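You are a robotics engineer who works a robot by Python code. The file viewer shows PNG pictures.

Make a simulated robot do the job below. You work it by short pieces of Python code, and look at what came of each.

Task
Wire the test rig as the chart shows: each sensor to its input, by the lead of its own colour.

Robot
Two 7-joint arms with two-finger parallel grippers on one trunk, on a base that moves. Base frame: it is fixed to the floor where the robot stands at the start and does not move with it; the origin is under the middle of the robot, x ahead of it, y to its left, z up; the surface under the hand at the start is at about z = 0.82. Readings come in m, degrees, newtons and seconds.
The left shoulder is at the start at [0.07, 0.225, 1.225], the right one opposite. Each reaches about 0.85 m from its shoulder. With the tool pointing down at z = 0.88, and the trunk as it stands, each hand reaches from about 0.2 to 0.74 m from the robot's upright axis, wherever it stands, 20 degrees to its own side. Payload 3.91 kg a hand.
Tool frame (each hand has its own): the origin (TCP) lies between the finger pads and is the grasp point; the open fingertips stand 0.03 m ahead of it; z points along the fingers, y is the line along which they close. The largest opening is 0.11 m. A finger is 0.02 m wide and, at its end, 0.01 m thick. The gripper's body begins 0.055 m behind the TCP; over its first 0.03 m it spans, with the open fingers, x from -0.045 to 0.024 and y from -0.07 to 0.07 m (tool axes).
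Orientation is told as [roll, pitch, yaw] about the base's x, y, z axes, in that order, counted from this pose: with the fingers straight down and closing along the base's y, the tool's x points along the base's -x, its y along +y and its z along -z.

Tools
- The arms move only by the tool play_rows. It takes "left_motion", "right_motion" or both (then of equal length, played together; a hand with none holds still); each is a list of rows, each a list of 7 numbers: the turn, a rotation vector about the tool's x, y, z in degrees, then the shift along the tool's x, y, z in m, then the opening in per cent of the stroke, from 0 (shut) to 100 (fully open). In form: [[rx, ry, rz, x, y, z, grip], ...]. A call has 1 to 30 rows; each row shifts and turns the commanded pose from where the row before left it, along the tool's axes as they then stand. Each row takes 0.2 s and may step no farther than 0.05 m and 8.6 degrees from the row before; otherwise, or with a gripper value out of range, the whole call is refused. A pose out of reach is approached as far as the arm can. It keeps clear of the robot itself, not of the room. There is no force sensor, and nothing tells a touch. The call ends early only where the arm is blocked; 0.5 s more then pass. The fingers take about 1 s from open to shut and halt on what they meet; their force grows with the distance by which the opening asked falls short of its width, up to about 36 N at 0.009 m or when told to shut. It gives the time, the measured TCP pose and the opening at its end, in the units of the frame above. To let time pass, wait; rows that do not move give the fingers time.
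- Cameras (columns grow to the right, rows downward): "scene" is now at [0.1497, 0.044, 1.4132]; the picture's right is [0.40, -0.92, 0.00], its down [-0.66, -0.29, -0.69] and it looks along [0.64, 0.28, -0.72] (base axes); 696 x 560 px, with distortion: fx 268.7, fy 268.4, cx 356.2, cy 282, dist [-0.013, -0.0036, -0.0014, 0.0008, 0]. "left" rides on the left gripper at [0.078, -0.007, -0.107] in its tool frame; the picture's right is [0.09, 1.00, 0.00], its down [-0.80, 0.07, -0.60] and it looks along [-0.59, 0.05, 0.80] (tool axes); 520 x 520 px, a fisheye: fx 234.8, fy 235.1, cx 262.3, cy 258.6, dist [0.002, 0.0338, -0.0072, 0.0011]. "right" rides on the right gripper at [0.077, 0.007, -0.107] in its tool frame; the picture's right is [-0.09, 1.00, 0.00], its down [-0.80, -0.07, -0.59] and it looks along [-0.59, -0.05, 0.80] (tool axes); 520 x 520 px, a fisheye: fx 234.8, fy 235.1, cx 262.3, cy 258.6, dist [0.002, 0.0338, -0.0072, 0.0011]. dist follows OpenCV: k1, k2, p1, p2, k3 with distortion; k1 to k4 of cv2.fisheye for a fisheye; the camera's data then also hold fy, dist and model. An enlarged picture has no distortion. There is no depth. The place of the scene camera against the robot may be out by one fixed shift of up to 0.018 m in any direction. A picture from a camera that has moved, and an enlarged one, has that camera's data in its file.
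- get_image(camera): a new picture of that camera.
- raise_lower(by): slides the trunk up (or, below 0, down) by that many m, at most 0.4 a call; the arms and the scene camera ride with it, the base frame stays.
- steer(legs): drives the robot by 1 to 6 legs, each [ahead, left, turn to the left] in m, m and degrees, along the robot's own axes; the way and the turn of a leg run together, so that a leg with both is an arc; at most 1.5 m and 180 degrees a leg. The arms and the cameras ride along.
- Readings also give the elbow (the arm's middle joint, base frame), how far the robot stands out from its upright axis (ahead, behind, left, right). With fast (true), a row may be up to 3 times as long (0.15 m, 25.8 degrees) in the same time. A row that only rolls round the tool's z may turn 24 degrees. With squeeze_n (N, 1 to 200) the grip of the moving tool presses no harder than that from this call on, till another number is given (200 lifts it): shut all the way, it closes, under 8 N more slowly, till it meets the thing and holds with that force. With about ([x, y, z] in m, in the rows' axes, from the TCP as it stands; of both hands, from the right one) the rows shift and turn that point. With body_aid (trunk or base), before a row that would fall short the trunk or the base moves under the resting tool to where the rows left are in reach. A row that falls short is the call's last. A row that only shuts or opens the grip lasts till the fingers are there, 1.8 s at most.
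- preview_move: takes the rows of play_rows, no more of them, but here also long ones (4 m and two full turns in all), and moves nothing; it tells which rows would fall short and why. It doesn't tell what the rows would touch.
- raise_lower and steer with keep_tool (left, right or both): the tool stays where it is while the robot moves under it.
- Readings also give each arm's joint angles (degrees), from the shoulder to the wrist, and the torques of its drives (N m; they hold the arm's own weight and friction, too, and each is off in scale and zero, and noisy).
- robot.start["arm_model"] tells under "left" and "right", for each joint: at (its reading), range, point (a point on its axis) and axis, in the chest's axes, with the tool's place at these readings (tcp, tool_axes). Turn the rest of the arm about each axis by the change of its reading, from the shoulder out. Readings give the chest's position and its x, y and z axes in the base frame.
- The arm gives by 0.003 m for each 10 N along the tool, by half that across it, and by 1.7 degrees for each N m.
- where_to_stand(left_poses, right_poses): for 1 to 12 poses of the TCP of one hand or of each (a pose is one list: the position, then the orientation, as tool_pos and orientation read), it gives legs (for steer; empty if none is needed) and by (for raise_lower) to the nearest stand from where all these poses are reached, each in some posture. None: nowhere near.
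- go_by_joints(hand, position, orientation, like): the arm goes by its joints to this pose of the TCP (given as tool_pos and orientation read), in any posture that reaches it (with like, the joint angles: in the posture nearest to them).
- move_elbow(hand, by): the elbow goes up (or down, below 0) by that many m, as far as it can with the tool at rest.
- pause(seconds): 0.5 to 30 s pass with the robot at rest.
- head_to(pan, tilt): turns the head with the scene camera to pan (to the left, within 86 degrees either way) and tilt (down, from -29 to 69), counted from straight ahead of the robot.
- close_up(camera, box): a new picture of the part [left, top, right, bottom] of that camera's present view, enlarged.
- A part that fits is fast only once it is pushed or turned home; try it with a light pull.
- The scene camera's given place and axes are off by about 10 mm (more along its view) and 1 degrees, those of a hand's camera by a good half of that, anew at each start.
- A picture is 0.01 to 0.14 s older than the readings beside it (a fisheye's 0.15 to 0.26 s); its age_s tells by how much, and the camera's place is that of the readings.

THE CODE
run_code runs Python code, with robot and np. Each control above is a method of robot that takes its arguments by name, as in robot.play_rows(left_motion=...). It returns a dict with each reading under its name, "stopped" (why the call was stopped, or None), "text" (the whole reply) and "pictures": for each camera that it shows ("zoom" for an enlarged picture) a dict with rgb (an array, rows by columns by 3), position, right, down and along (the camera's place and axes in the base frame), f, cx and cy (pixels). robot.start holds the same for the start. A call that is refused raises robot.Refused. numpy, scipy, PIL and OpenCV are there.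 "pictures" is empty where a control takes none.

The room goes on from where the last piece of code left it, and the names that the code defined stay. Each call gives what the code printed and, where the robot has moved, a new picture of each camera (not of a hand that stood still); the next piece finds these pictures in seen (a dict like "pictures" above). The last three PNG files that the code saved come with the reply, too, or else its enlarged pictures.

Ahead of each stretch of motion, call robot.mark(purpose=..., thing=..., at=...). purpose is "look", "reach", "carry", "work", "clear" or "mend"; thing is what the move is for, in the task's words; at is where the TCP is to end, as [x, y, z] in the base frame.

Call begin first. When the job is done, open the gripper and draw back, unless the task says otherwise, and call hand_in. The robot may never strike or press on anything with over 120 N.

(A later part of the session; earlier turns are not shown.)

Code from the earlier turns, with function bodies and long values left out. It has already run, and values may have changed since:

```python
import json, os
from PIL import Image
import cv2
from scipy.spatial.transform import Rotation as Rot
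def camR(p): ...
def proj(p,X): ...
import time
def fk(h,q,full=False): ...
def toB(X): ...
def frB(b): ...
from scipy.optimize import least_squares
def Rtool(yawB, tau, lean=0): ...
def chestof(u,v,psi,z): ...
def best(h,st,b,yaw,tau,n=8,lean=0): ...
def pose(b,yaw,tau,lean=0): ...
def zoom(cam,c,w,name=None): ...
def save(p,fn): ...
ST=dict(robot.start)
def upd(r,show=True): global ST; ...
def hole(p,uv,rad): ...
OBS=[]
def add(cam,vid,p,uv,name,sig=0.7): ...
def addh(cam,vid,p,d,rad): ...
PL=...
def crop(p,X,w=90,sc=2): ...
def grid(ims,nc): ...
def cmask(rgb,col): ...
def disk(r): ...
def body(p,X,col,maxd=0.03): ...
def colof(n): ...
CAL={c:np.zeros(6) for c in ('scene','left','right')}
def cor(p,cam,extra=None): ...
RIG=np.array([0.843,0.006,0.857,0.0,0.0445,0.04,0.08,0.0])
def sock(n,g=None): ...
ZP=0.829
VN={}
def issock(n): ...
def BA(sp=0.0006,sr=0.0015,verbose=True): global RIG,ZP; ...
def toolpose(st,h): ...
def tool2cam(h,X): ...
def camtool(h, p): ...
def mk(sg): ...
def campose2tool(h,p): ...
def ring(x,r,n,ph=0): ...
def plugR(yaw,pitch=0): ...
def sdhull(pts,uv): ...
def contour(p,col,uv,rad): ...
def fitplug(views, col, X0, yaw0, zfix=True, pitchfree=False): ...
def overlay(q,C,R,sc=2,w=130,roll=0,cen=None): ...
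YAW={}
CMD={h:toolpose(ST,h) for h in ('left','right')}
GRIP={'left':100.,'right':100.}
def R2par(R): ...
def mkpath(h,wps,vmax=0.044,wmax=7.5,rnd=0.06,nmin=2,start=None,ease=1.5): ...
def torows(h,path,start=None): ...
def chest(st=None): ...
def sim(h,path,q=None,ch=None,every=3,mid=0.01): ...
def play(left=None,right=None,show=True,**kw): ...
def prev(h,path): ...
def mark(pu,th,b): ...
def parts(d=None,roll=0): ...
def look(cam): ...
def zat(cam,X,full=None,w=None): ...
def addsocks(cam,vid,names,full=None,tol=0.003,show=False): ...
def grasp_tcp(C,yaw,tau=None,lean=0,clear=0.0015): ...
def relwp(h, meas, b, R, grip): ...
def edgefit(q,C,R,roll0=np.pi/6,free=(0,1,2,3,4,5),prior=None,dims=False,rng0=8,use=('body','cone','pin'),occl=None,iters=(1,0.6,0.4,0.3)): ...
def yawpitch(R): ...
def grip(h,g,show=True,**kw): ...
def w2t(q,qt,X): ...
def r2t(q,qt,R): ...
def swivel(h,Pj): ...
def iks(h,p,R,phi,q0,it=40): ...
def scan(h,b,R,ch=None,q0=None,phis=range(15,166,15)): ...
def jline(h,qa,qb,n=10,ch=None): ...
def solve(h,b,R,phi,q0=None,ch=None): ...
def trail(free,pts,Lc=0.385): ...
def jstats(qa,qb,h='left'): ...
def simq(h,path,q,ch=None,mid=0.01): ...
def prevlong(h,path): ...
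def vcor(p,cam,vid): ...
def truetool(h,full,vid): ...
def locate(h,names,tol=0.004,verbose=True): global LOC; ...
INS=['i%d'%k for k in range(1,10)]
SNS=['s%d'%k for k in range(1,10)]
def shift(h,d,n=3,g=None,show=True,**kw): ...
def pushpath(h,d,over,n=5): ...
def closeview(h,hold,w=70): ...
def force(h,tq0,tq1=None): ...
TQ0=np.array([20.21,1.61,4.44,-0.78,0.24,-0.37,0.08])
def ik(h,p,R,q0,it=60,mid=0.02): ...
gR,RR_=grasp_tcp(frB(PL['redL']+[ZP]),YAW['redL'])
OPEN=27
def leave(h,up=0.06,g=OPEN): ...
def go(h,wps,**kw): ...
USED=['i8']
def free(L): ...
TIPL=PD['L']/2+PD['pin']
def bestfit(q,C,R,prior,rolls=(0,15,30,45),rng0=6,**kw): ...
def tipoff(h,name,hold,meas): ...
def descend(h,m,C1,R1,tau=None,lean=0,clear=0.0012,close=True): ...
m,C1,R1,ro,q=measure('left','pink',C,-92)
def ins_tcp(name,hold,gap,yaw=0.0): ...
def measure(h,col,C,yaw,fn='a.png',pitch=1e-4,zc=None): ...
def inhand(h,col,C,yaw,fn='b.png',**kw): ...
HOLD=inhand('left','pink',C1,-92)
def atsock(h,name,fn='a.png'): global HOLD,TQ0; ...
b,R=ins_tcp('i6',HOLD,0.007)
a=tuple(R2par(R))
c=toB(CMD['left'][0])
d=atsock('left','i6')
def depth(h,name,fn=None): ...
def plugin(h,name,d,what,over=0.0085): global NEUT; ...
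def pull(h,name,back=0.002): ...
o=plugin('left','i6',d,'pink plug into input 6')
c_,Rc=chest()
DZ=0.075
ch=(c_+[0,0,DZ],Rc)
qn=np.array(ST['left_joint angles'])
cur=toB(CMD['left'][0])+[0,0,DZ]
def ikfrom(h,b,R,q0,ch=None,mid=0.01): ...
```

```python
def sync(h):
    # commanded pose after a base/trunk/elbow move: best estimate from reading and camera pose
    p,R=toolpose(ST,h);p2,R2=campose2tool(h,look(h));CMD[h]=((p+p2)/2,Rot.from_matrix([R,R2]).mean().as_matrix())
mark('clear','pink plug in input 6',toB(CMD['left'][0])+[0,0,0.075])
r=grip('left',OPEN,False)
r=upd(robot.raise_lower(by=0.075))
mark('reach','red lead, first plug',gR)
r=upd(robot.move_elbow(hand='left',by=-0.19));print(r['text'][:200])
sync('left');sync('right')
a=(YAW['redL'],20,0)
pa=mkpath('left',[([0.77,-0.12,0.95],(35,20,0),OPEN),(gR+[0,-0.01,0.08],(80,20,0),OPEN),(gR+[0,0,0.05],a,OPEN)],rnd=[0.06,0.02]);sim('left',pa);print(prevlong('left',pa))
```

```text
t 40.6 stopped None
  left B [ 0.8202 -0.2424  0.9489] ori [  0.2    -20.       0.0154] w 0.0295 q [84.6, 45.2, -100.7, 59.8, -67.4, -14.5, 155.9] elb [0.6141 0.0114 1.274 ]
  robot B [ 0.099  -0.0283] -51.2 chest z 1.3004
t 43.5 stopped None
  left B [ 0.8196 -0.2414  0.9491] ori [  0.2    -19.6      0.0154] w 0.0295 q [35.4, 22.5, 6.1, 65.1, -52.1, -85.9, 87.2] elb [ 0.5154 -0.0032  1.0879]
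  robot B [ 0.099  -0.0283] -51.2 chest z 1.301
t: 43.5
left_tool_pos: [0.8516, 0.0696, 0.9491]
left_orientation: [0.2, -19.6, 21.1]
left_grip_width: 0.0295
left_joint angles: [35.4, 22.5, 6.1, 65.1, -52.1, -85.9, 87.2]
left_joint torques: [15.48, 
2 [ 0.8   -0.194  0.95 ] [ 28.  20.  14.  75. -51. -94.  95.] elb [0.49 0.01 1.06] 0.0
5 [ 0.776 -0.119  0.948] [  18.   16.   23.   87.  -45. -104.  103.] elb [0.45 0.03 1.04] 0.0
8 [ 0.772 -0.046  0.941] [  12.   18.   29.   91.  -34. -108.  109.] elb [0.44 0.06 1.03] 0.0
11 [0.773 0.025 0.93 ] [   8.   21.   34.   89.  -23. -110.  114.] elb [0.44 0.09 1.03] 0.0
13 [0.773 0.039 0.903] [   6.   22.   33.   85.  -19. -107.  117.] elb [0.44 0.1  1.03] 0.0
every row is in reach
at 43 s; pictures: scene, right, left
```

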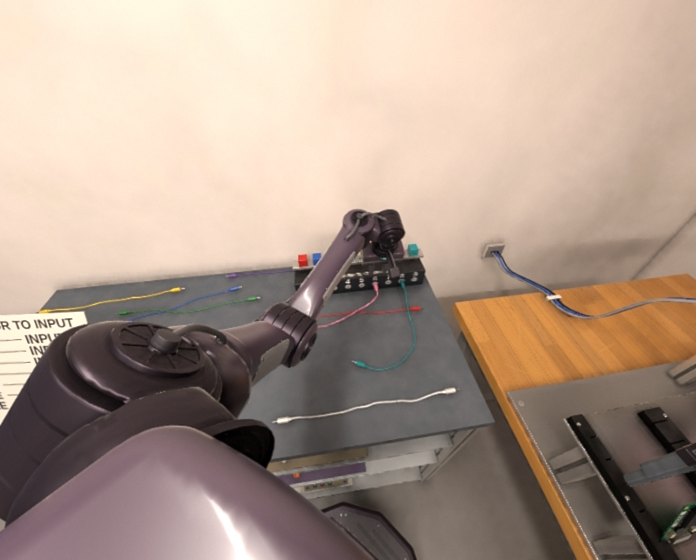

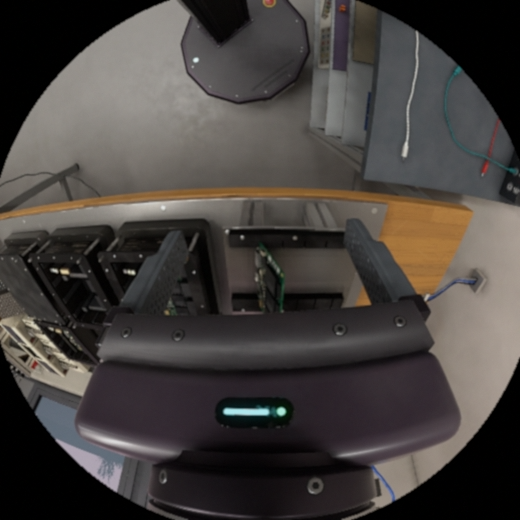

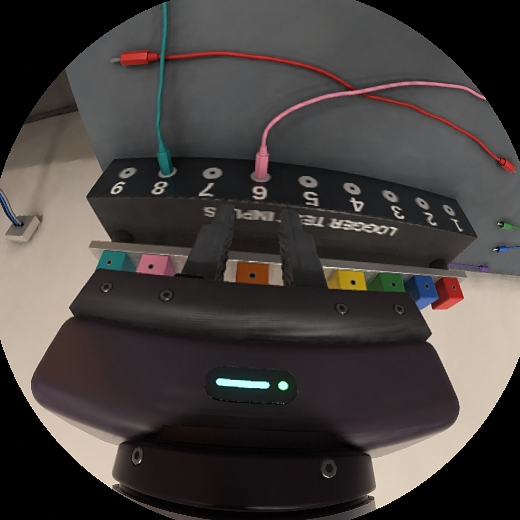

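```python
full=look('left');addsocks('left','l7',free(INS)+SNS,full,tol=0.004)
r=BA(sp=0.0008);print(VN['l7'])
print([(o[4],x.round(1)) for o,x in zip(OBS,r) if o[1]=='l7'])
r=play(left=pa)
time.sleep(0.6);C=frB(PL['redL']+[ZP]);m,C1,R1,ro,q=measure('left','red',C,86)
```

```text
l7 [('i1', array([-0.9, -1.5])), ('i2', array([-1.8, -2.4])), ('i3', array([-3.2, -3.7])), ('i4', array([-5. , -5.1])), ('i5', array([-5.9, -6.6])), ('i7', array([-7.5, -9.1])), ('i9', array([-5.6, -7.7])), ('s1', array([-1.8, -0.2])), ('s2', array([-3.3, -1.3])), ('s3', array([-5.3, -2.5])), ('s4', array([-7.3, -4.2])), ('s6', array([-11.2,  -7.5])), ('s8', array([-10.5,  -8.9])), ('s9', array([-8.6, -8.1]))]
scene [ 0.5491 -0.5538 -0.3026] [6.5026 7.0219 5.0485] sd [0.14 0.11 0.09] [1.5 2.  1.3]
left [-0.1249 -0.2679 -0.5769] [4.1593 5.9079 3.6773] sd [0.06 0.08 0.08] [0.3 0.3 0.5]
right [-0.4745 -0.3791 -0.5923] [-0.6243 -5.4685 -2.3429] sd [0.12 0.14 0.11] [1.3 1.4 1.5]
RIG [ 0.8478 -0.0175  0.8493  0.0016  0.045   0.0399  0.082  -0.    ] sd [0.0005 0.0005 0.0006 0.0016 0.0001 0.0001 0.0002 0.0001]
ZP 0.8253520227709343 0.0007188070293701128 rms 0.6799430876171478
big [('s0', 'greenR', array([-4.9,  0.3])), ('s0', 'purpleL', array([-4.5,  0.4])), ('r0', 'whiteR', array([ 3.7, -0.9])), ('s1', 'orangeR', array([-5.9,  0.8]))]
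[-0.0001 -0.0005 -0.0028  0.0011  0.0007  0.0004]
[('i1', array([ 0.1, -0. ])), ('i2', array([0.2, 0.1])), ('i3', array([-0.1, -0.1])), ('i4', array([-0.5,  0.1])), ('i5', array([0.1, 0.3])), ('i7', array([-0.3, -0.5])), ('i9', array([ 0.6, -0. ])), ('s1', array([0.3, 0.3])), ('s2', array([ 0.1, -0.1])), ('s3', array([-0.1,  0.1])), ('s4', array([ 0., -0.])), ('s6', array([-0.2,  0.4])), ('s8', array([-0.3, -0.5])), ('s9', array([ 0.2, -0.2]))]
t 46.8 stopped None
  left B [0.7746 0.0408 0.9044] ori [  0.     -19.8     85.6154] w 0.0295 q [7.3, 20.0, 36.8, 85.9, -27.6, -108.1, 123.2] elb [0.437  0.091  1.0277]
  robot B [ 0.099  -0.0283] -51.2 chest z 1.3005
   left meas-cmd mm [1.2 2.  1.6] deg [-0.2   0.02 -0.01]
locate ['i1'] res [0.] corr [ 0.1 -0.1 -0.  -1.  -0.3 -0.9]
plug [0.7726 0.0512 0.8254] [85.9 -0. ] roll -21 med 0.34 199 31 | free z [0.7726 0.0524 0.8237] [85.9  0.9] 0.38
tool z true/read/cam/cmd [0.904  0.9044 0.9037 0.9028]
at 47 s; pictures: scene, left, a.png
```

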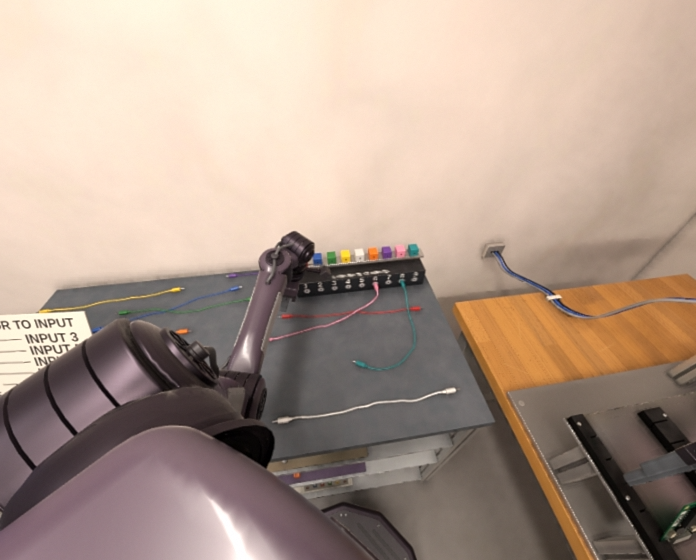

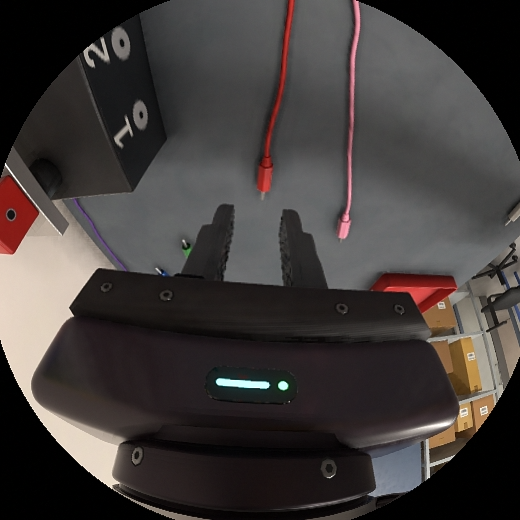

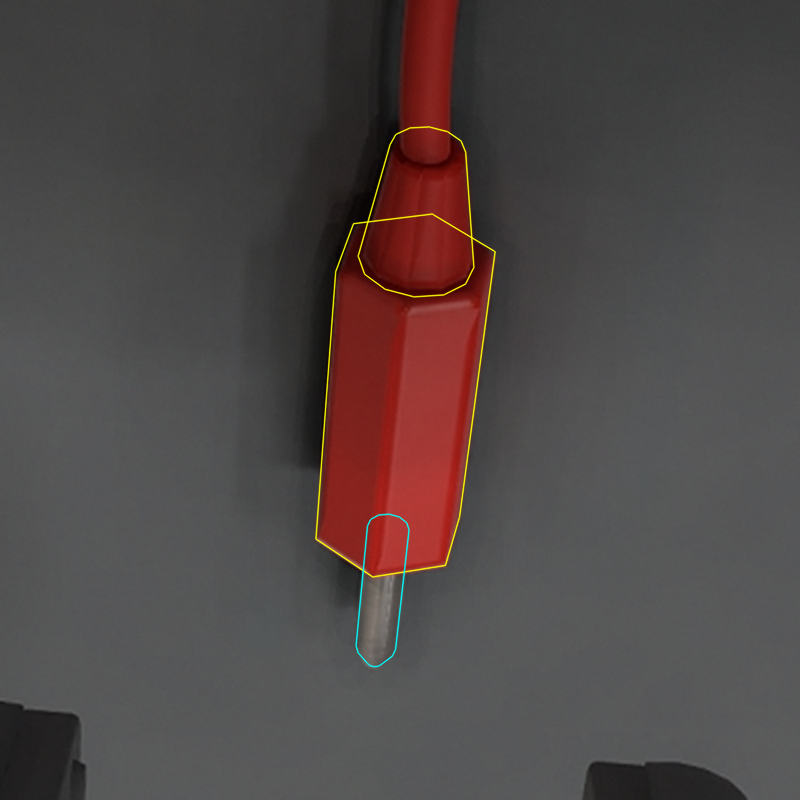

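```python
r=descend('left',m,C1,R1)
HOLD=inhand('left','red',C1,86)
b,R=ins_tcp('i3',HOLD,0.007);a=tuple(R2par(R));c=toB(CMD['left'][0]);qn=np.array(ST['left_joint angles'])
def optwp(h,mkw,n=60,seed=0,ch=None,q0=None,start=None,**kw):
    rg=np.random.default_rng(seed);out=[]
    for i in range(n):
        w=mkw(rg);pa=mkpath(h,w,start=start,**kw);q,e,mg,ez,Q=simq(h,pa,np.array(ST[h+'_joint angles']) if q0 is None else q0,ch)
        if e<0.001 and ez>0.94: out.append((mg-0.3*len(pa)-0.2*abs(np.diff(Q,axis=0)).max(),w,pa,Q,mg))
    out.sort(key=lambda x:-x[0]);print(len(out),'of',n,'feasible');return out
def mkw(rg):
    return [(c+[0,0.01,0.015],(86,20,0),0),([0.765,0.27,0.90],(rg.uniform(70,86),rg.uniform(20,35),rg.uniform(-15,0)),0),([0.77,0.34,1.19],(rg.uniform(40,70),rg.uniform(40,65),rg.uniform(-35,0)),0),([0.70,0.08,1.05],(rg.uniform(10,40),rg.uniform(25,50),rg.uniform(-20,5)),0),(b+[-0.06,0.005,0.02],a,0),(b,a,0)]
o=optwp('left',mkw,40,rnd=[0.01,0.08,0.03,0.08,0.03])
for sc_,w,pa,Q,mg in o[:3]: print(round(mg),len(pa),[np.round(x[1]).tolist() for x in w],trail(PL['redR'],[toB(p[0]) for p in pa]),prevlong('left',pa))
```

```text
t 49.1 stopped None
  left B [0.7711 0.0394 0.8516] ori [  0.1    -20.2     86.0154] w 0.0105 q [4.8, 21.7, 32.0, 79.3, -25.0, -100.3, 126.2] elb [0.4329 0.1048 1.027 ]
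  robot B [ 0.099  -0.0283] -51.2 chest z 1.3005
   left meas-cmd mm [1.  2.3 0.6] deg [-0.07 -0.03  0.17]
locate ['i1'] res [0.] corr [-0.   0.  -0.   0.3  0.2  0.3]
plug [0.7723 0.0514 0.8254] [85.6 -0. ] roll 28 med 0.56 199 20 | free z [0.7723 0.051  0.8256] [85.5 -0.8] 0.53
tool z true/read/cam/cmd [0.8517 0.8516 0.8517 0.851 ]
hold [-0.0033 -0.0001  0.0293] [-0.9379 -0.0091  0.3469] tip [-0.0273 -0.0003  0.0382]
39 of 40 feasible
13 28 [[86, 20, 0], [72.0, 29.0, -5.0], [44.0, 48.0, -10.0], [37.0, 34.0, -14.0], [1.0, 20.0, 0.0], [1.0, 20.0, 0.0]] (array([0.762, 0.125]), -92) every row is in reach
13 28 [[86, 20, 0], [85.0, 30.0, -3.0], [67.0, 55.0, -34.0], [31.0, 39.0, 1.0], [1.0, 20.0, 0.0], [1.0, 20.0, 0.0]] (array([0.762, 0.126]), -92) every row is in reach
13 28 [[86, 20, 0], [86.0, 25.0, -12.0], [66.0, 60.0, -12.0], [39.0, 48.0, -1.0], [1.0, 20.0, 0.0], [1.0, 20.0, 0.0]] (array([0.762, 0.124]), -91) every row is in reach
at 49 s; pictures: scene, left, b.png
```

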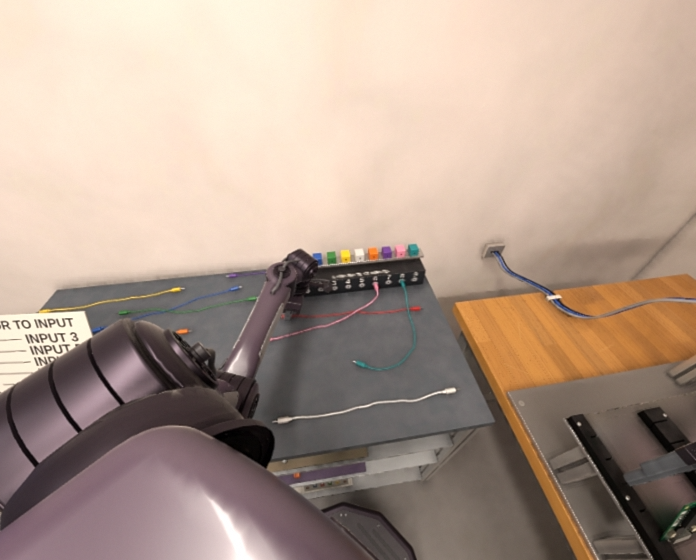

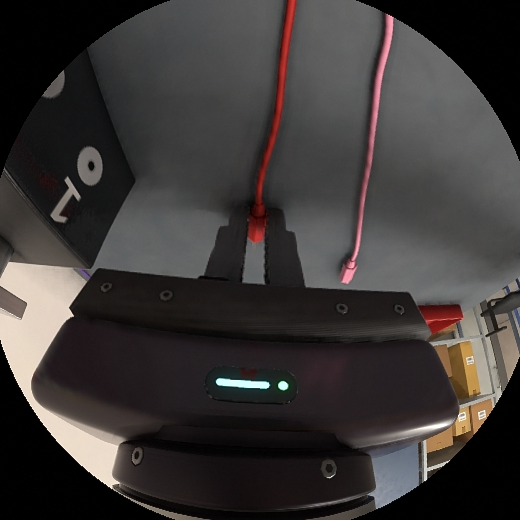

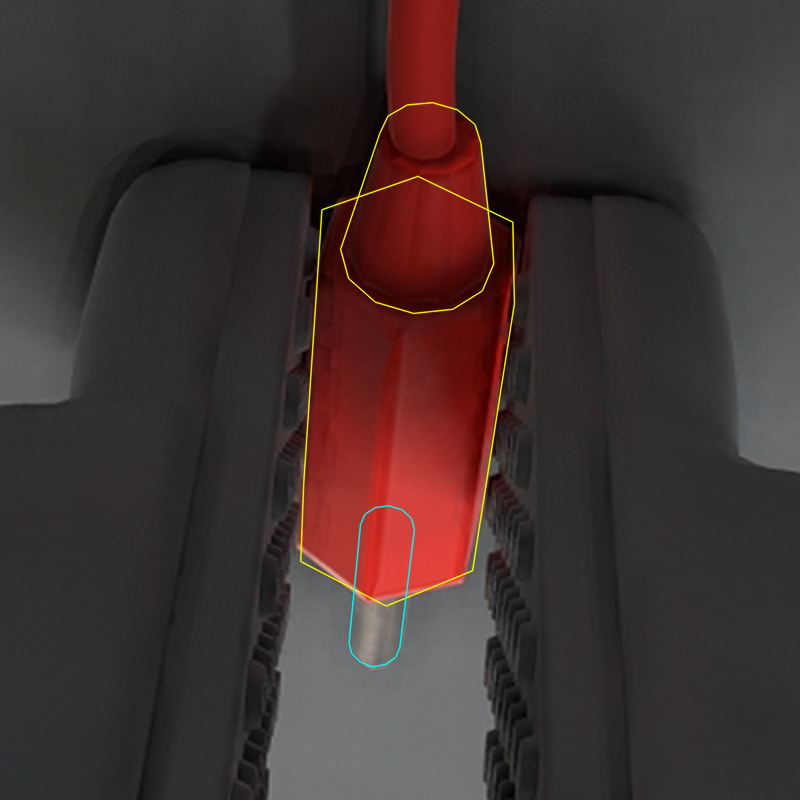

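```python
mark('carry','red lead, plug to input 3',b)
r=go('left',[(c+[0,0.015,0.015],(86,20,0),0),([0.768,0.22,0.875],(82,22,0),0),([0.768,0.32,0.93],(75,28,-4),0)],rnd=[0.01,0.06],vmax=0.035)
time.sleep(0.5);z=zoom('scene',(345,320),200)
```

```text
t 51.9 stopped None
  left B [0.7688 0.3221 0.9308] ori [ -4.6    -27.7     77.4154] w 0.0105 q [-15.3, 26.5, 69.8, 86.6, -41.7, -87.5, 102.7] elb [0.3944 0.1986 1.0479]
  robot B [ 0.099  -0.0283] -51.2 chest z 1.2996
   left meas-cmd mm [0.8 2.1 0.8] deg [-0.23 -0.01  0.26]
at 52 s; pictures: scene, left, 344_zoom.png
```

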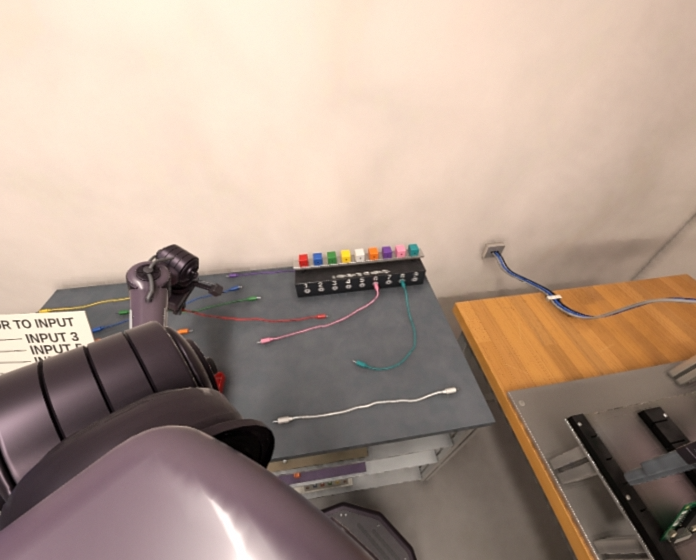

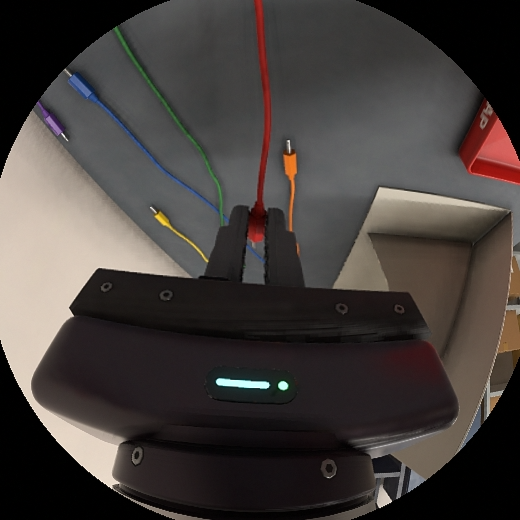

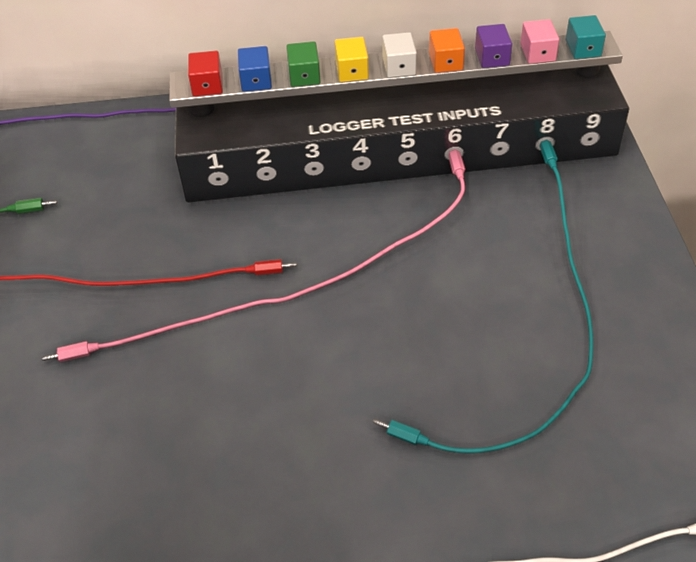

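```python
def mkw(rg):
    return [([0.77,0.35,1.225],(rg.uniform(40,70),rg.uniform(40,65),rg.uniform(-30,0)),0),([0.72,0.08,1.10],(rg.uniform(10,40),rg.uniform(25,50),rg.uniform(-20,5)),0),(b+[-0.065,0.005,0.025],a,0),(b,a,0)]
o=optwp('left',mkw,30,rnd=[0.03,0.08,0.03],vmax=0.04)
sc_,w,pa,Q,mg=o[0];print(round(mg),len(pa),[np.round(x[1]).tolist() for x in w],trail([0.75,-0.06],[toB(p[0]) for p in pa],0.395));t=prevlong('left',pa);print(t)
if 'every row' in t:
    r=play(left=pa);d=atsock('left','i3');save(zoom('scene',(290,330),240),'b.png')
```

```text
29 of 30 feasible
12 26 [[61.0, 50.0, -26.0], [32.0, 38.0, -12.0], [1.0, 20.0, 0.0], [1.0, 20.0, 0.0]] (array([0.761, 0.17 ]), -92)
every row is in reach
t 57.6 stopped None
  left B [ 0.8043 -0.1063  0.8781] ori [ -0.3    -20.5      0.9154] w 0.0105 q [10.2, 27.6, 19.4, 80.1, -54.4, -75.1, 85.1] elb [0.4677 0.1001 1.0447]
  robot B [ 0.099  -0.0283] -51.2 chest z 1.3006
   left meas-cmd mm [2.3 1.3 2.5] deg [-0.28 -0.21  0.2 ]
locate ['i1', 'i2', 'i3', 'i4', 'i5', 'i7'] res [0.3 0.2 0.2 0.6 0.2 0.4] corr [-0.1  0.8  1.6 -0.  -0.2  1.1]
in-hand tip change mm [-0.12 -0.01  0.04] 0.78 16
i3 tip-socket mm [-5.28  1.77  1.18] axis yaw,pitch [0.36 0.16] meas-cmd [1.6 1.7 1.1]
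at 58 s; pictures: scene, left, a.png, b.png
```

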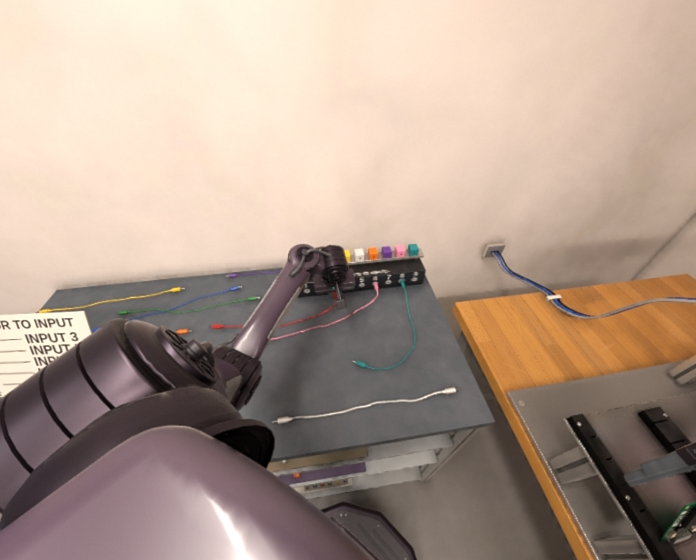

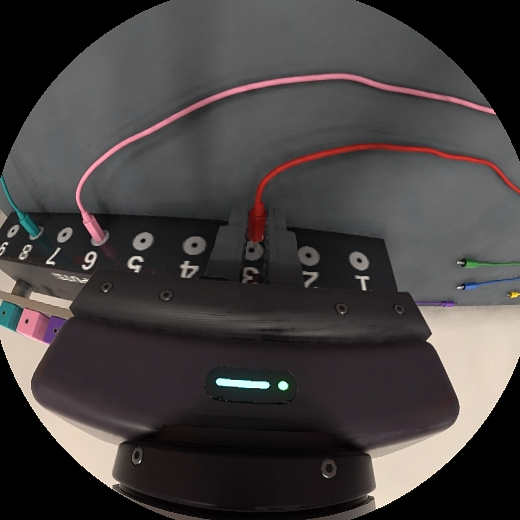

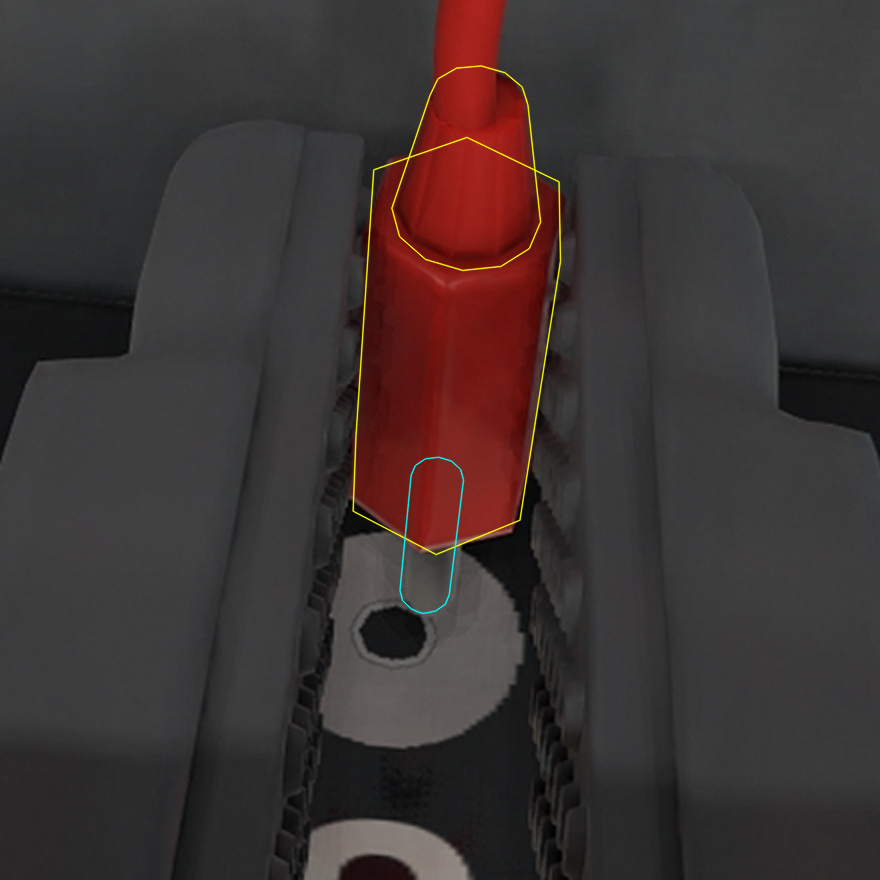

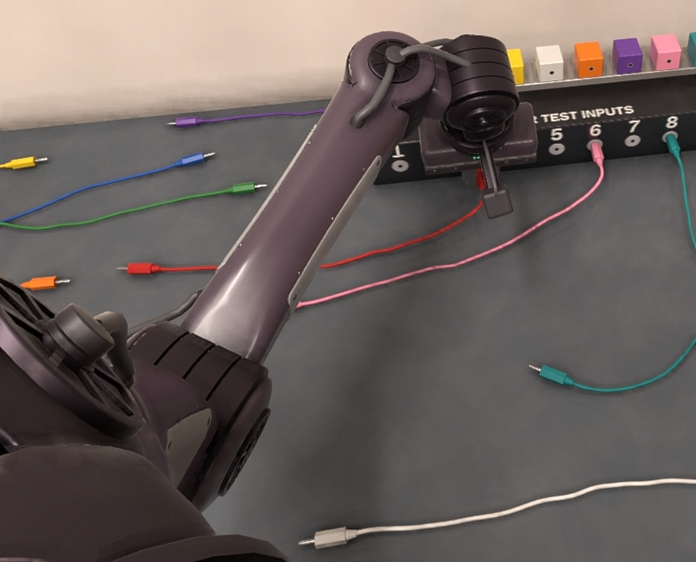

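```python
def fullplug(h,name,d,what,over=0.0085):
    o=plugin(h,name,d,what,over)
    if o and o[0][0]>0.0133 and o[1][0]>13.5:
        d3,F,m=pull(h,name)
        if d3[0]>0.0132: USED.append(name);print('SEATED',name);return True
    print('CHECK',name);return False
fullplug('left','i3',d,'red plug into input 3')
```

```text
i3 tip-socket mm [ 2.15 -0.32 -0.56] axis yaw,pitch [ 0.34 -0.02] meas-cmd [-1.1  1.4  0.6]
   F [ 2.1 -0.7 -0.7] n 5
i3 tip-socket mm [14.35 -0.25 -0.21] axis yaw,pitch [ 0.2  -0.48] meas-cmd [-6.1  1.3  1.3]
   F [16.9 -3.3 -2.2] n 5
i3 tip-socket mm [14.35 -0.18 -0.12] axis yaw,pitch [0.37 0.16] meas-cmd [4.1 1.4 0.9]
   F [-6.8 -1.7  1.9] n 5
SEATED i3
at 61 s; pictures: scene, left, a.png, b.png, c.png
```

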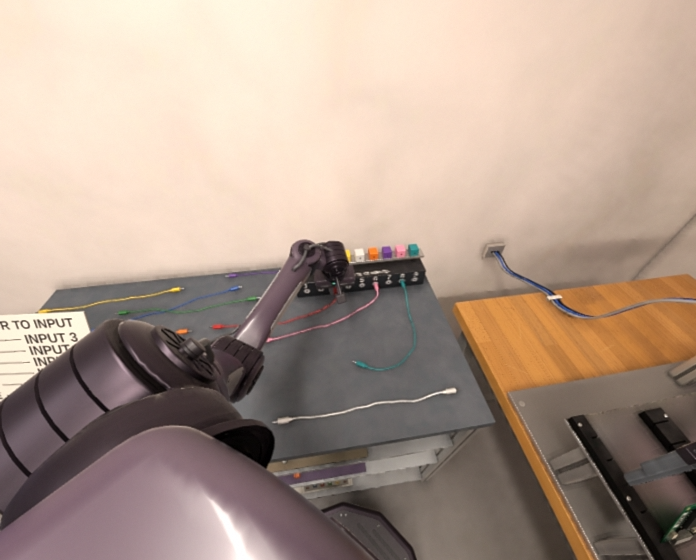

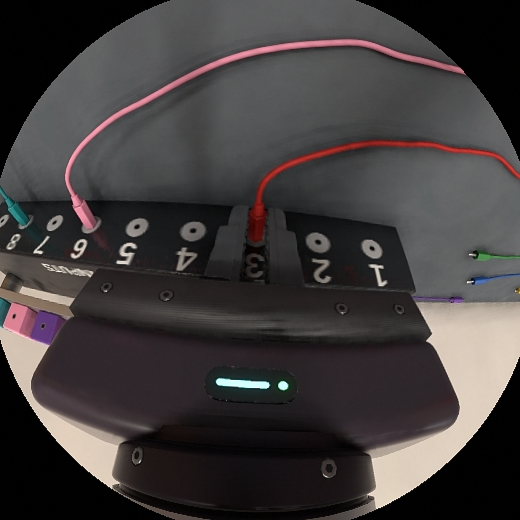

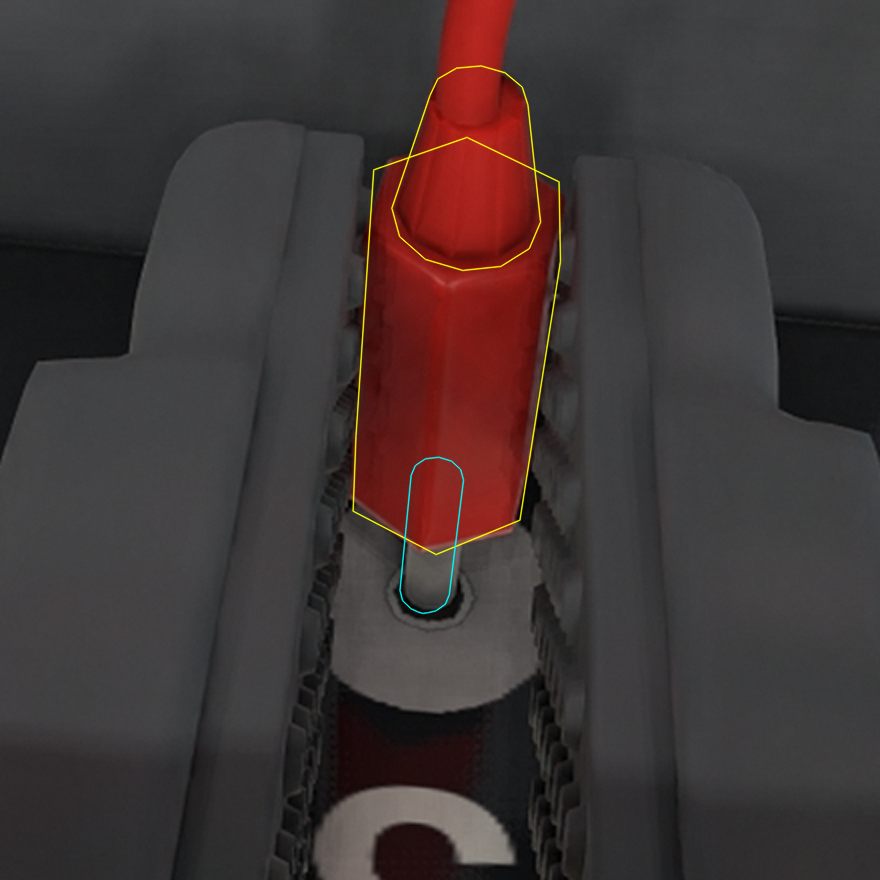

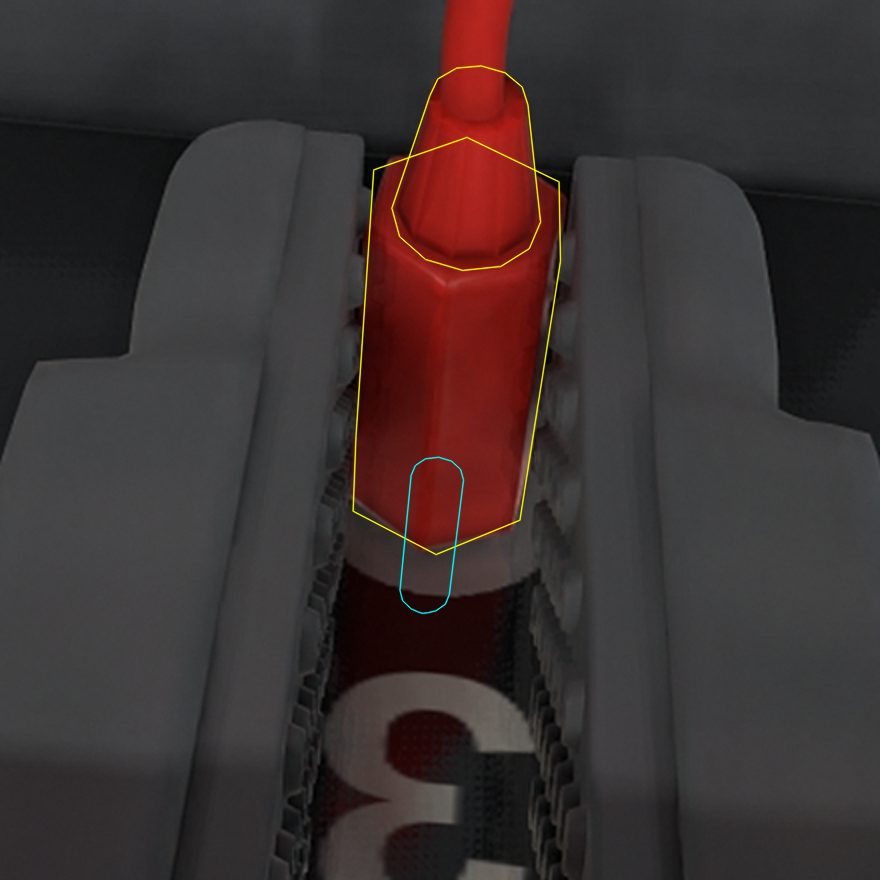

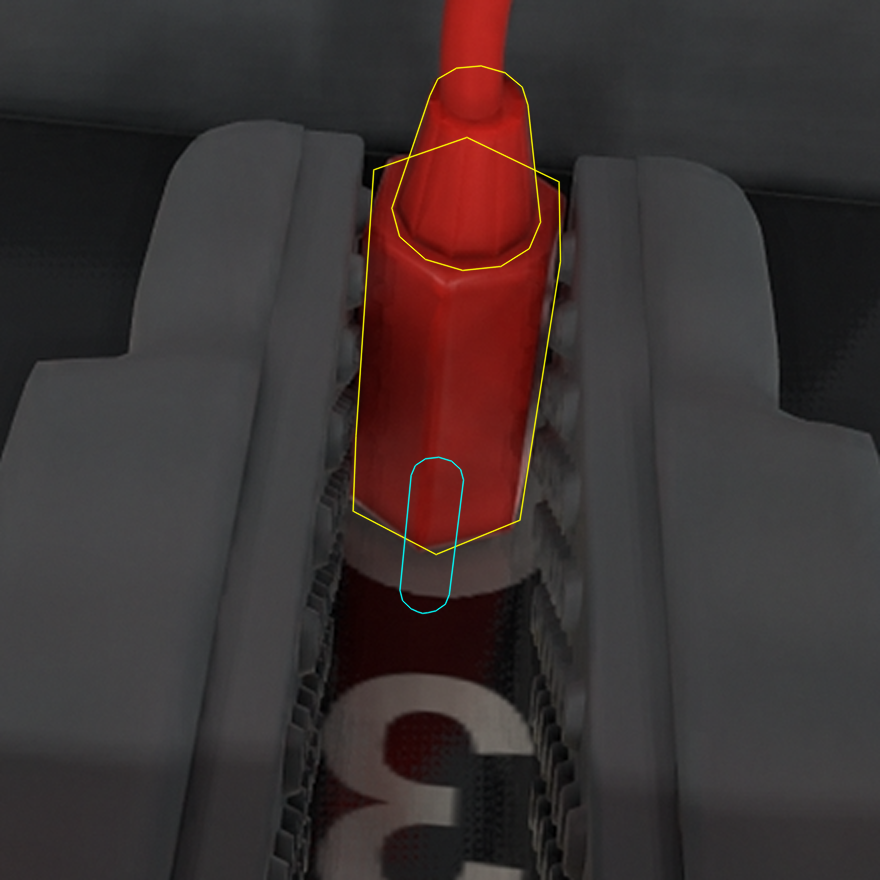

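```python
def small(p,w=440): 
    im=p['rgb'] if isinstance(p,dict) else p
    return cv2.resize(im,(w,int(im.shape[0]*w/im.shape[1])),interpolation=cv2.INTER_AREA)
def merge(fns,out='m.png',w=440):
    ims=[small(np.array(Image.open(f).convert('RGB')),w) for f in fns if os.path.exists(f)]
    for f in fns:
        if os.path.exists(f): os.remove(f)
    H=max(i.shape[0] for i in ims);save(np.hstack([np.pad(i,((0,H-i.shape[0]),(0,0),(0,0))) for i in ims]),out)
def rmpng():
    for f in ('a.png','b.png','c.png'):
        if os.path.exists(f): os.remove(f)
def fullplug(h,name,d,what,over=0.0085):
    rmpng();o=plugin(h,name,d,what,over);ok=False
    if o and o[0][0]>0.0133 and o[1][0]>13.5:
        d3,F,m=pull(h,name,0.0015)
        if d3[0]>0.0132: USED.append(name);ok=True
    print('SEATED' if ok else 'CHECK',name);merge(['a.png','b.png','c.png']);return ok
def inhand(h,col,C,yaw,fn='b.png',roll=None,zc=None,pitch=0):
    time.sleep(0.6);m=locate(h,free(INS)+free(SNS))
    z=zat(h,C,LOC['full']);q=cor(z,h,CAL[h]+LOC['x'])
    X,y,_,e=fitplug([q],col,np.r_[C[:2],ZP if zc is None else zc],yaw)
    y=R2par(m[1])[0]
    C2,R2,ro,inf=edgefit(q,X,plugR(np.radians(y),np.radians(pitch)),ROLL if roll is None else roll,prior=[.003,.003,1e-6,.06,1e-4,.03],rng0=6)
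    print('plug',toB(C2),np.round(yawpitch(R2),1),'roll',round(np.degrees(ro)),'med',round(inf['med'],2),inf['n'],inf['npin'],'tool z',np.round([m[0][2],ST[h+'_tool_pos'][2],campose2tool(h,LOC['full'])[0][2],CMD[h][0][2]],4))
    save(overlay(q,C2,R2,2,200,ro),fn)
    H=(m[1].T@(C2-m[0]),m[1].T@R2,ro);print('hold',H[0],H[1][:,0],'tip',H[0]+H[1][:,0]*TIPL);return H
def release(h,what,up=0.06):
    mark('clear',what,toB(CMD[h][0])+[0,0,up]);return grip(h,OPEN,False)
n='whiteR';C=frB(PL[n]+[ZP]);g,R=grasp_tcp(C,YAW[n]);a=(YAW[n],20,0)
w=[leave('left',0.065),([0.62,-0.25,0.95],(-50,20,0),OPEN),(g+[0.01,0,0.075],a,OPEN),(g+[0,0,0.05],a,OPEN)]
pa=mkpath('left',w,rnd=[0.025,0.1,0.02]);sim('left',pa,every=4);t=prevlong('left',pa);print(t)
if 'every row' in t:
    release('left','red plug in input 3');mark('reach','white lead, first plug',g)
    r=go('left',w,rnd=[0.025,0.1,0.02])
    time.sleep(0.6);m,C1,R1,ROLL,q=measure('left','white',C,YAW[n])
```

```text
3 [ 0.769 -0.143  0.942] [ 18.  12.  33.  90. -68. -92.  73.] elb [0.44 0.02 1.03] 0.0
7 [ 0.656 -0.224  0.947] [ 13.  -8.  31. 104. -67. -97.  45.] elb [ 0.35 -0.03  1.01] 0.0
11 [ 0.55  -0.3    0.938] [  8. -17.  19. 106. -64. -96.  23.] elb [ 0.29 -0.04  1.02] 0.0
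15 [ 0.478 -0.344  0.902] [  4. -12.   5. 101. -61. -89.  18.] elb [ 0.3  -0.01  1.01] 0.0
every row is in reach
t 68.0 stopped None
  left B [ 0.4785 -0.3448  0.9029] ori [  0.2    -20.2    -88.2846] w 0.0296 q [0.2, -9.0, -14.6, 105.1, 32.9, -88.4, -56.8] elb [0.2867 0.0114 1.0026]
  robot B [ 0.099  -0.0283] -51.2 chest z 1.2989
   left meas-cmd mm [ 0.8 -1.   0.4] deg [-0.19 -0.19 -0.09]
locate [] res None corr [0. 0. 0. 0. 0. 0.]
plug [ 0.4794 -0.3595  0.8254] [-88.5  -0. ] roll 21 med 0.11 193 32 | free z [ 0.4795 -0.36    0.8247] [-88.5   0.2] 0.1
tool z true/read/cam/cmd [0.9028 0.9029 0.9028 0.9025]
at 68 s; pictures: scene, left, a.png
```

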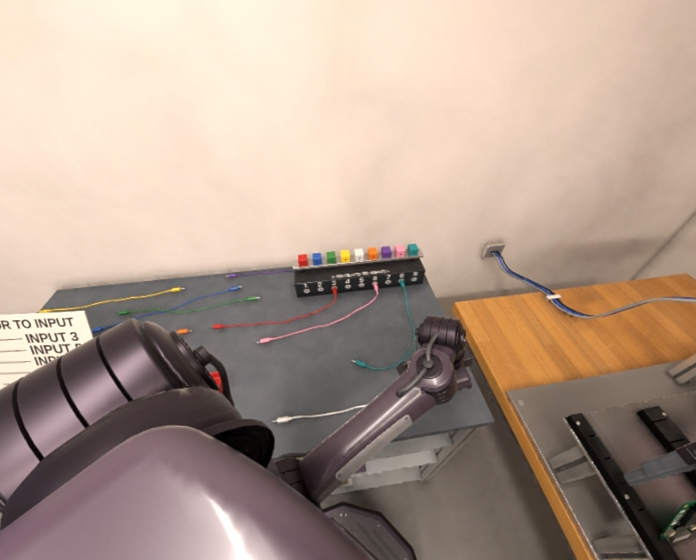

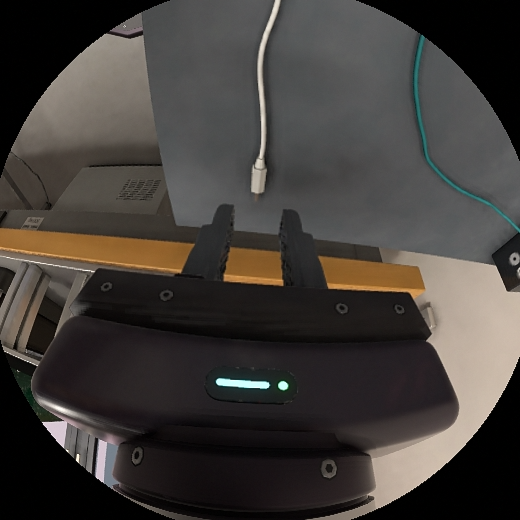

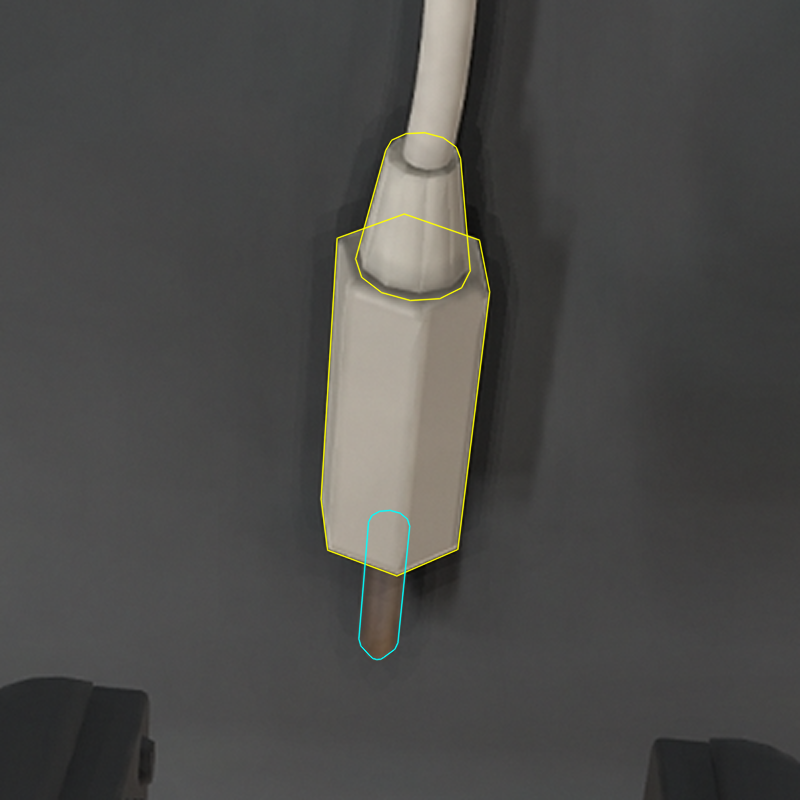

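```python
def locate(h,names,tol=0.004,verbose=True):
    full=look(h);q=cor(full,h);ob=[]
    for n in names:
        X=sock(n);uv=proj(q,X)
        if np.linalg.norm(uv-260)>240 or (uv[1]>300 and abs(uv[0]-250)<190): continue
        z=zat(h,X,full);qz=cor(z,h);u=proj(qz,X);sc=qz['f']/((X-qz['position'])@qz['along'])
        hh=hole(z,u,max(9,sc*0.0055))
        if hh is None or np.linalg.norm(hh-u)>tol*sc: continue
        ob.append((n,z,hh))
    x0=camR(full).T@(np.array(ST[h+'_tool_pos'])-campose2tool(h,full)[0])/2
    if np.linalg.norm(x0)>0.003: x0*=0
    def f(x,raw=False):
        r=np.concatenate([proj(cor(z,h,CAL[h]+x),sock(n))-hh for n,z,hh in ob]) if ob else np.zeros(0)
        return r if raw else np.r_[r/0.6,x[:3]/0.001,(x[3:]-x0)/0.001]
    o=least_squares(f,np.r_[0,0,0,x0]+1e-7,loss='cauchy',f_scale=3,x_scale=0.001)
    q=cor(full,h,CAL[h]+o.x);qt=camtool(h,full);R=camR(q)@camR(qt).T
    if verbose: print('locate',[n for n,_,_ in ob],'res',abs(f(o.x,True)).reshape(-1,2).max(1).round(1) if ob else None,'corr',(o.x*1000).round(1))
    global LOC;LOC=dict(x=o.x,ob=ob,full=full)
    return q['position']-R@qt['position'],R
r=descend('left',m,C1,R1)
HOLD=inhand('left','white',C1,-88)
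b,R=ins_tcp('i2',HOLD,0.007);a=tuple(R2par(R));c=toB(CMD['left'][0])
def mkw(rg):
    return [(c+[0,0,0.05],(-88,20,0),0),([0.60,-0.17,1.03],(rg.uniform(-65,-35),rg.uniform(20,45),rg.uniform(-10,10)),0),(b+[-0.07,0.0,0.03],a,0),(b,a,0)]
o=optwp('left',mkw,15,rnd=[0.025,0.1,0.03])
sc_,w,pa,Q,mg=o[0];t=prevlong('left',pa);print(round(mg),len(pa),w[1],t)
if 'every row' in t and abs(HOLD[0][2]-0.03)<0.002:
    mark('carry','white lead, plug to input 2',b)
    r=play(left=pa);d=atsock('left','i2');merge(['b.png','a.png'],w=600)
```

```text
t 68.5 stopped None
  left B [ 0.4787 -0.3448  0.9023] ori [  0.2    -20.2    -88.2846] w 0.0296 q [0.2, -9.3, -14.3, 104.8, 32.8, -88.1, -57.0] elb [0.2893 0.012  1.0056]
  robot B [ 0.099  -0.0283] -51.2 chest z 1.2989
   left meas-cmd mm [ 2.3 -0.6 50.5] deg [-0.39 -0.36  0.36]
locate [] res None corr [-0.  -0.  -0.  -0.1  0.1 -0. ]
plug [ 0.4765 -0.3585  0.8254] [-88.5  -0. ] roll 22 med 0.17 197 32 tool z [0.9022 0.9023 0.902  0.8518]
hold [ 0.0137 -0.0031  0.0768] [-0.9385 -0.0084  0.3453] tip [-0.0103 -0.0033  0.0856]
15 of 15 feasible
9 17 ([0.6, -0.17, 1.03], (-45.89114938035637, 26.744667844096757, -9.180529521276107), 0) left hand would fall short: row 5, 6, 7, 8, 9, 10, 11, 12, 13, 14 (row 5: the arm would meet the robot's body; short by 0.021 m and 4.0 degrees; another posture of the arm reaches the last pose; with body_aid the robot looks for a place from which the rows are in reach)
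at 69 s; pictures: scene, b.png
```

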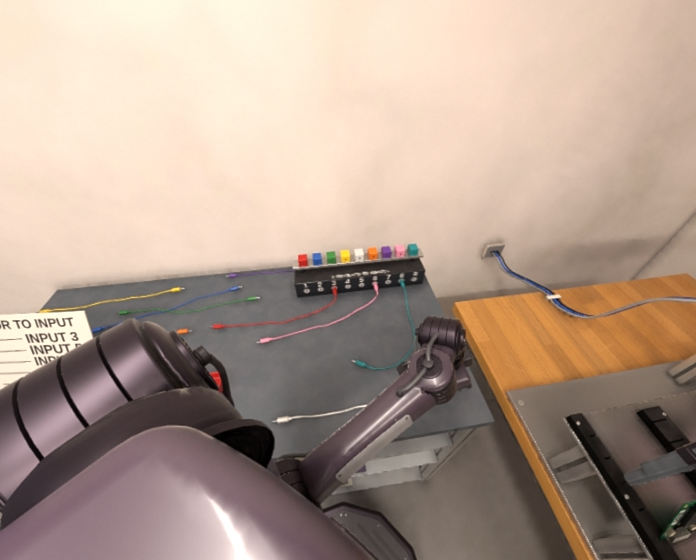

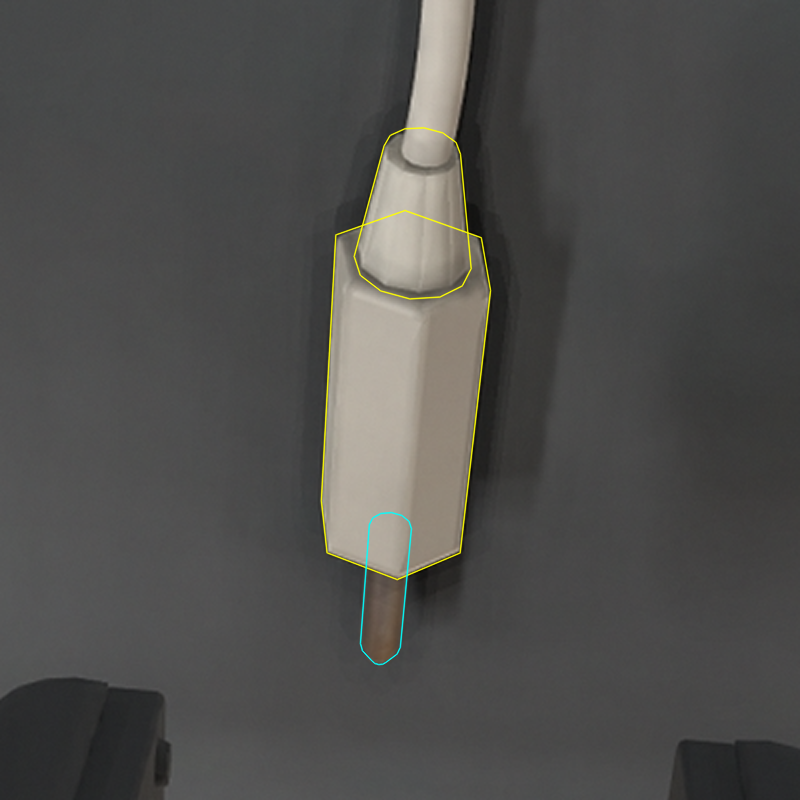

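```python
print(r['text'][:600]);print([k for k in r if k not in robot.start])
sync('left');GRIP['left']=OPEN
print('swivel',swivel('left',fk('left',ST['left_joint angles'],True)[2]))
p,R=CMD['left']
for dz in (0.005,0.02,0.05): print(dz,prev('left',[(p+[0,0,-dz],R,OPEN)]))
print(prev('left',[(p+[0,0,-dz],R,OPEN) for dz in (0.01,0.02,0.03,0.04,0.05)]))
scan('left',toB(p),R,q0=ST['left_joint angles'],phis=range(190,100,-10))
```

```text
t: 68.5
left_tool_pos: [0.5707, -0.1495, 0.9023]
left_orientation: [0.2, -20.2, -67.2]
left_grip_width: 0.0296
left_joint angles: [0.2, -9.3, -14.3, 104.8, 32.8, -88.1, -57.0]
left_joint torques: [8.43, -4.54, -1.77, 7.74, -0.47, 0.22, -0.01]
left_elbow: [0.2656, 0.1153, 1.0056]
left hand out of reach, approached as far as the arm can: row 2 (row 2: the arm would meet the robot's body; short by 0.013 m and 0.0 degrees)
right_tool_pos: [0.3021, -0.2916, 1.1846]
right_orientation: [-0.1, 0.0, -63.9]
right_grip_width: 0.1101
right_joint angles: [147.3, 45.7, -115.3, 136.6, -74.2, 38.9, -148.5]
ri
['left hand out of reach, approached as far as the arm can', "left joints allow a turn about the tool's z of"]
swivel -168.9798519926673
0.005 left hand would fall short: row 1 (row 1: the arm would meet the robot's body; short by 0.005 m and 0.0 degrees; another posture of the arm reaches the last pose; with body_aid the robot looks for a place from which the rows are in reach)
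0.02 left hand would fall short: row 1 (row 1: the arm would meet the robot's body; short by 0.02 m and 0.0 degrees; another posture of the arm reaches the last pose; with body_aid the robot looks for a place from which the rows are in reach)
0.05 left hand would fall short: row 1 (row 1: the arm would meet the robot's body; short by 0.049 m and 0.0 degrees; another posture of the arm reaches the last pose; with body_aid the robot looks for a place from which the rows are in reach)
left hand would fall short: row 1, 2, 3, 4, 5 (row 1: the arm would meet the robot's body; short by 0.01 m and 0.0 degrees; another posture of the arm reaches the last pose; with body_aid the robot looks for a place from which the rows are in reach)
  phi 190 [  2.  -9. -16. 103.  43. -89. -66.] marg 14.0 j 2 elb [0.29 0.   1.01] FAIL
  phi 180 [  19.   -3.  -27.   87.  115. -100. -123.] marg -31.0 j 5 elb [ 0.36 -0.05  1.02] 
  phi 170 [  21.    3.  -35.   87.  116. -106. -117.] marg -32.0 j 5 elb [ 0.39 -0.04  1.03] 
  phi 160 [  25.    8.  -43.   86.  119. -113. -112.] marg -35.0 j 5 elb [ 0.42 -0.03  1.03] 
  phi 150 [  29.   13.  -51.   85.  122. -120. -107.] marg -38.0 j 5 elb [ 0.45 -0.03  1.05] 
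  phi 140 [  34.   17.  -60.   84.  125. -127. -103.] marg -41.0 j 5 elb [ 0.47 -0.03  1.06] 
  phi 130 [  39.   20.  -69.   83.  129. -133.  -98.] marg -45.0 j 5 elb [ 0.5  -0.03  1.08] 
  phi 120 [  45.   22.  -79.   82.  132. -139.  -94.] marg -48.0 j 5 elb [ 0.52 -0.04  1.1 ] 
  phi 110 [  52.   23.  -89.   81.  136. -145.  -89.] marg -52.0 j 5 elb [ 0.53 -0.05  1.12]
at 69 s; pictures: scene
```

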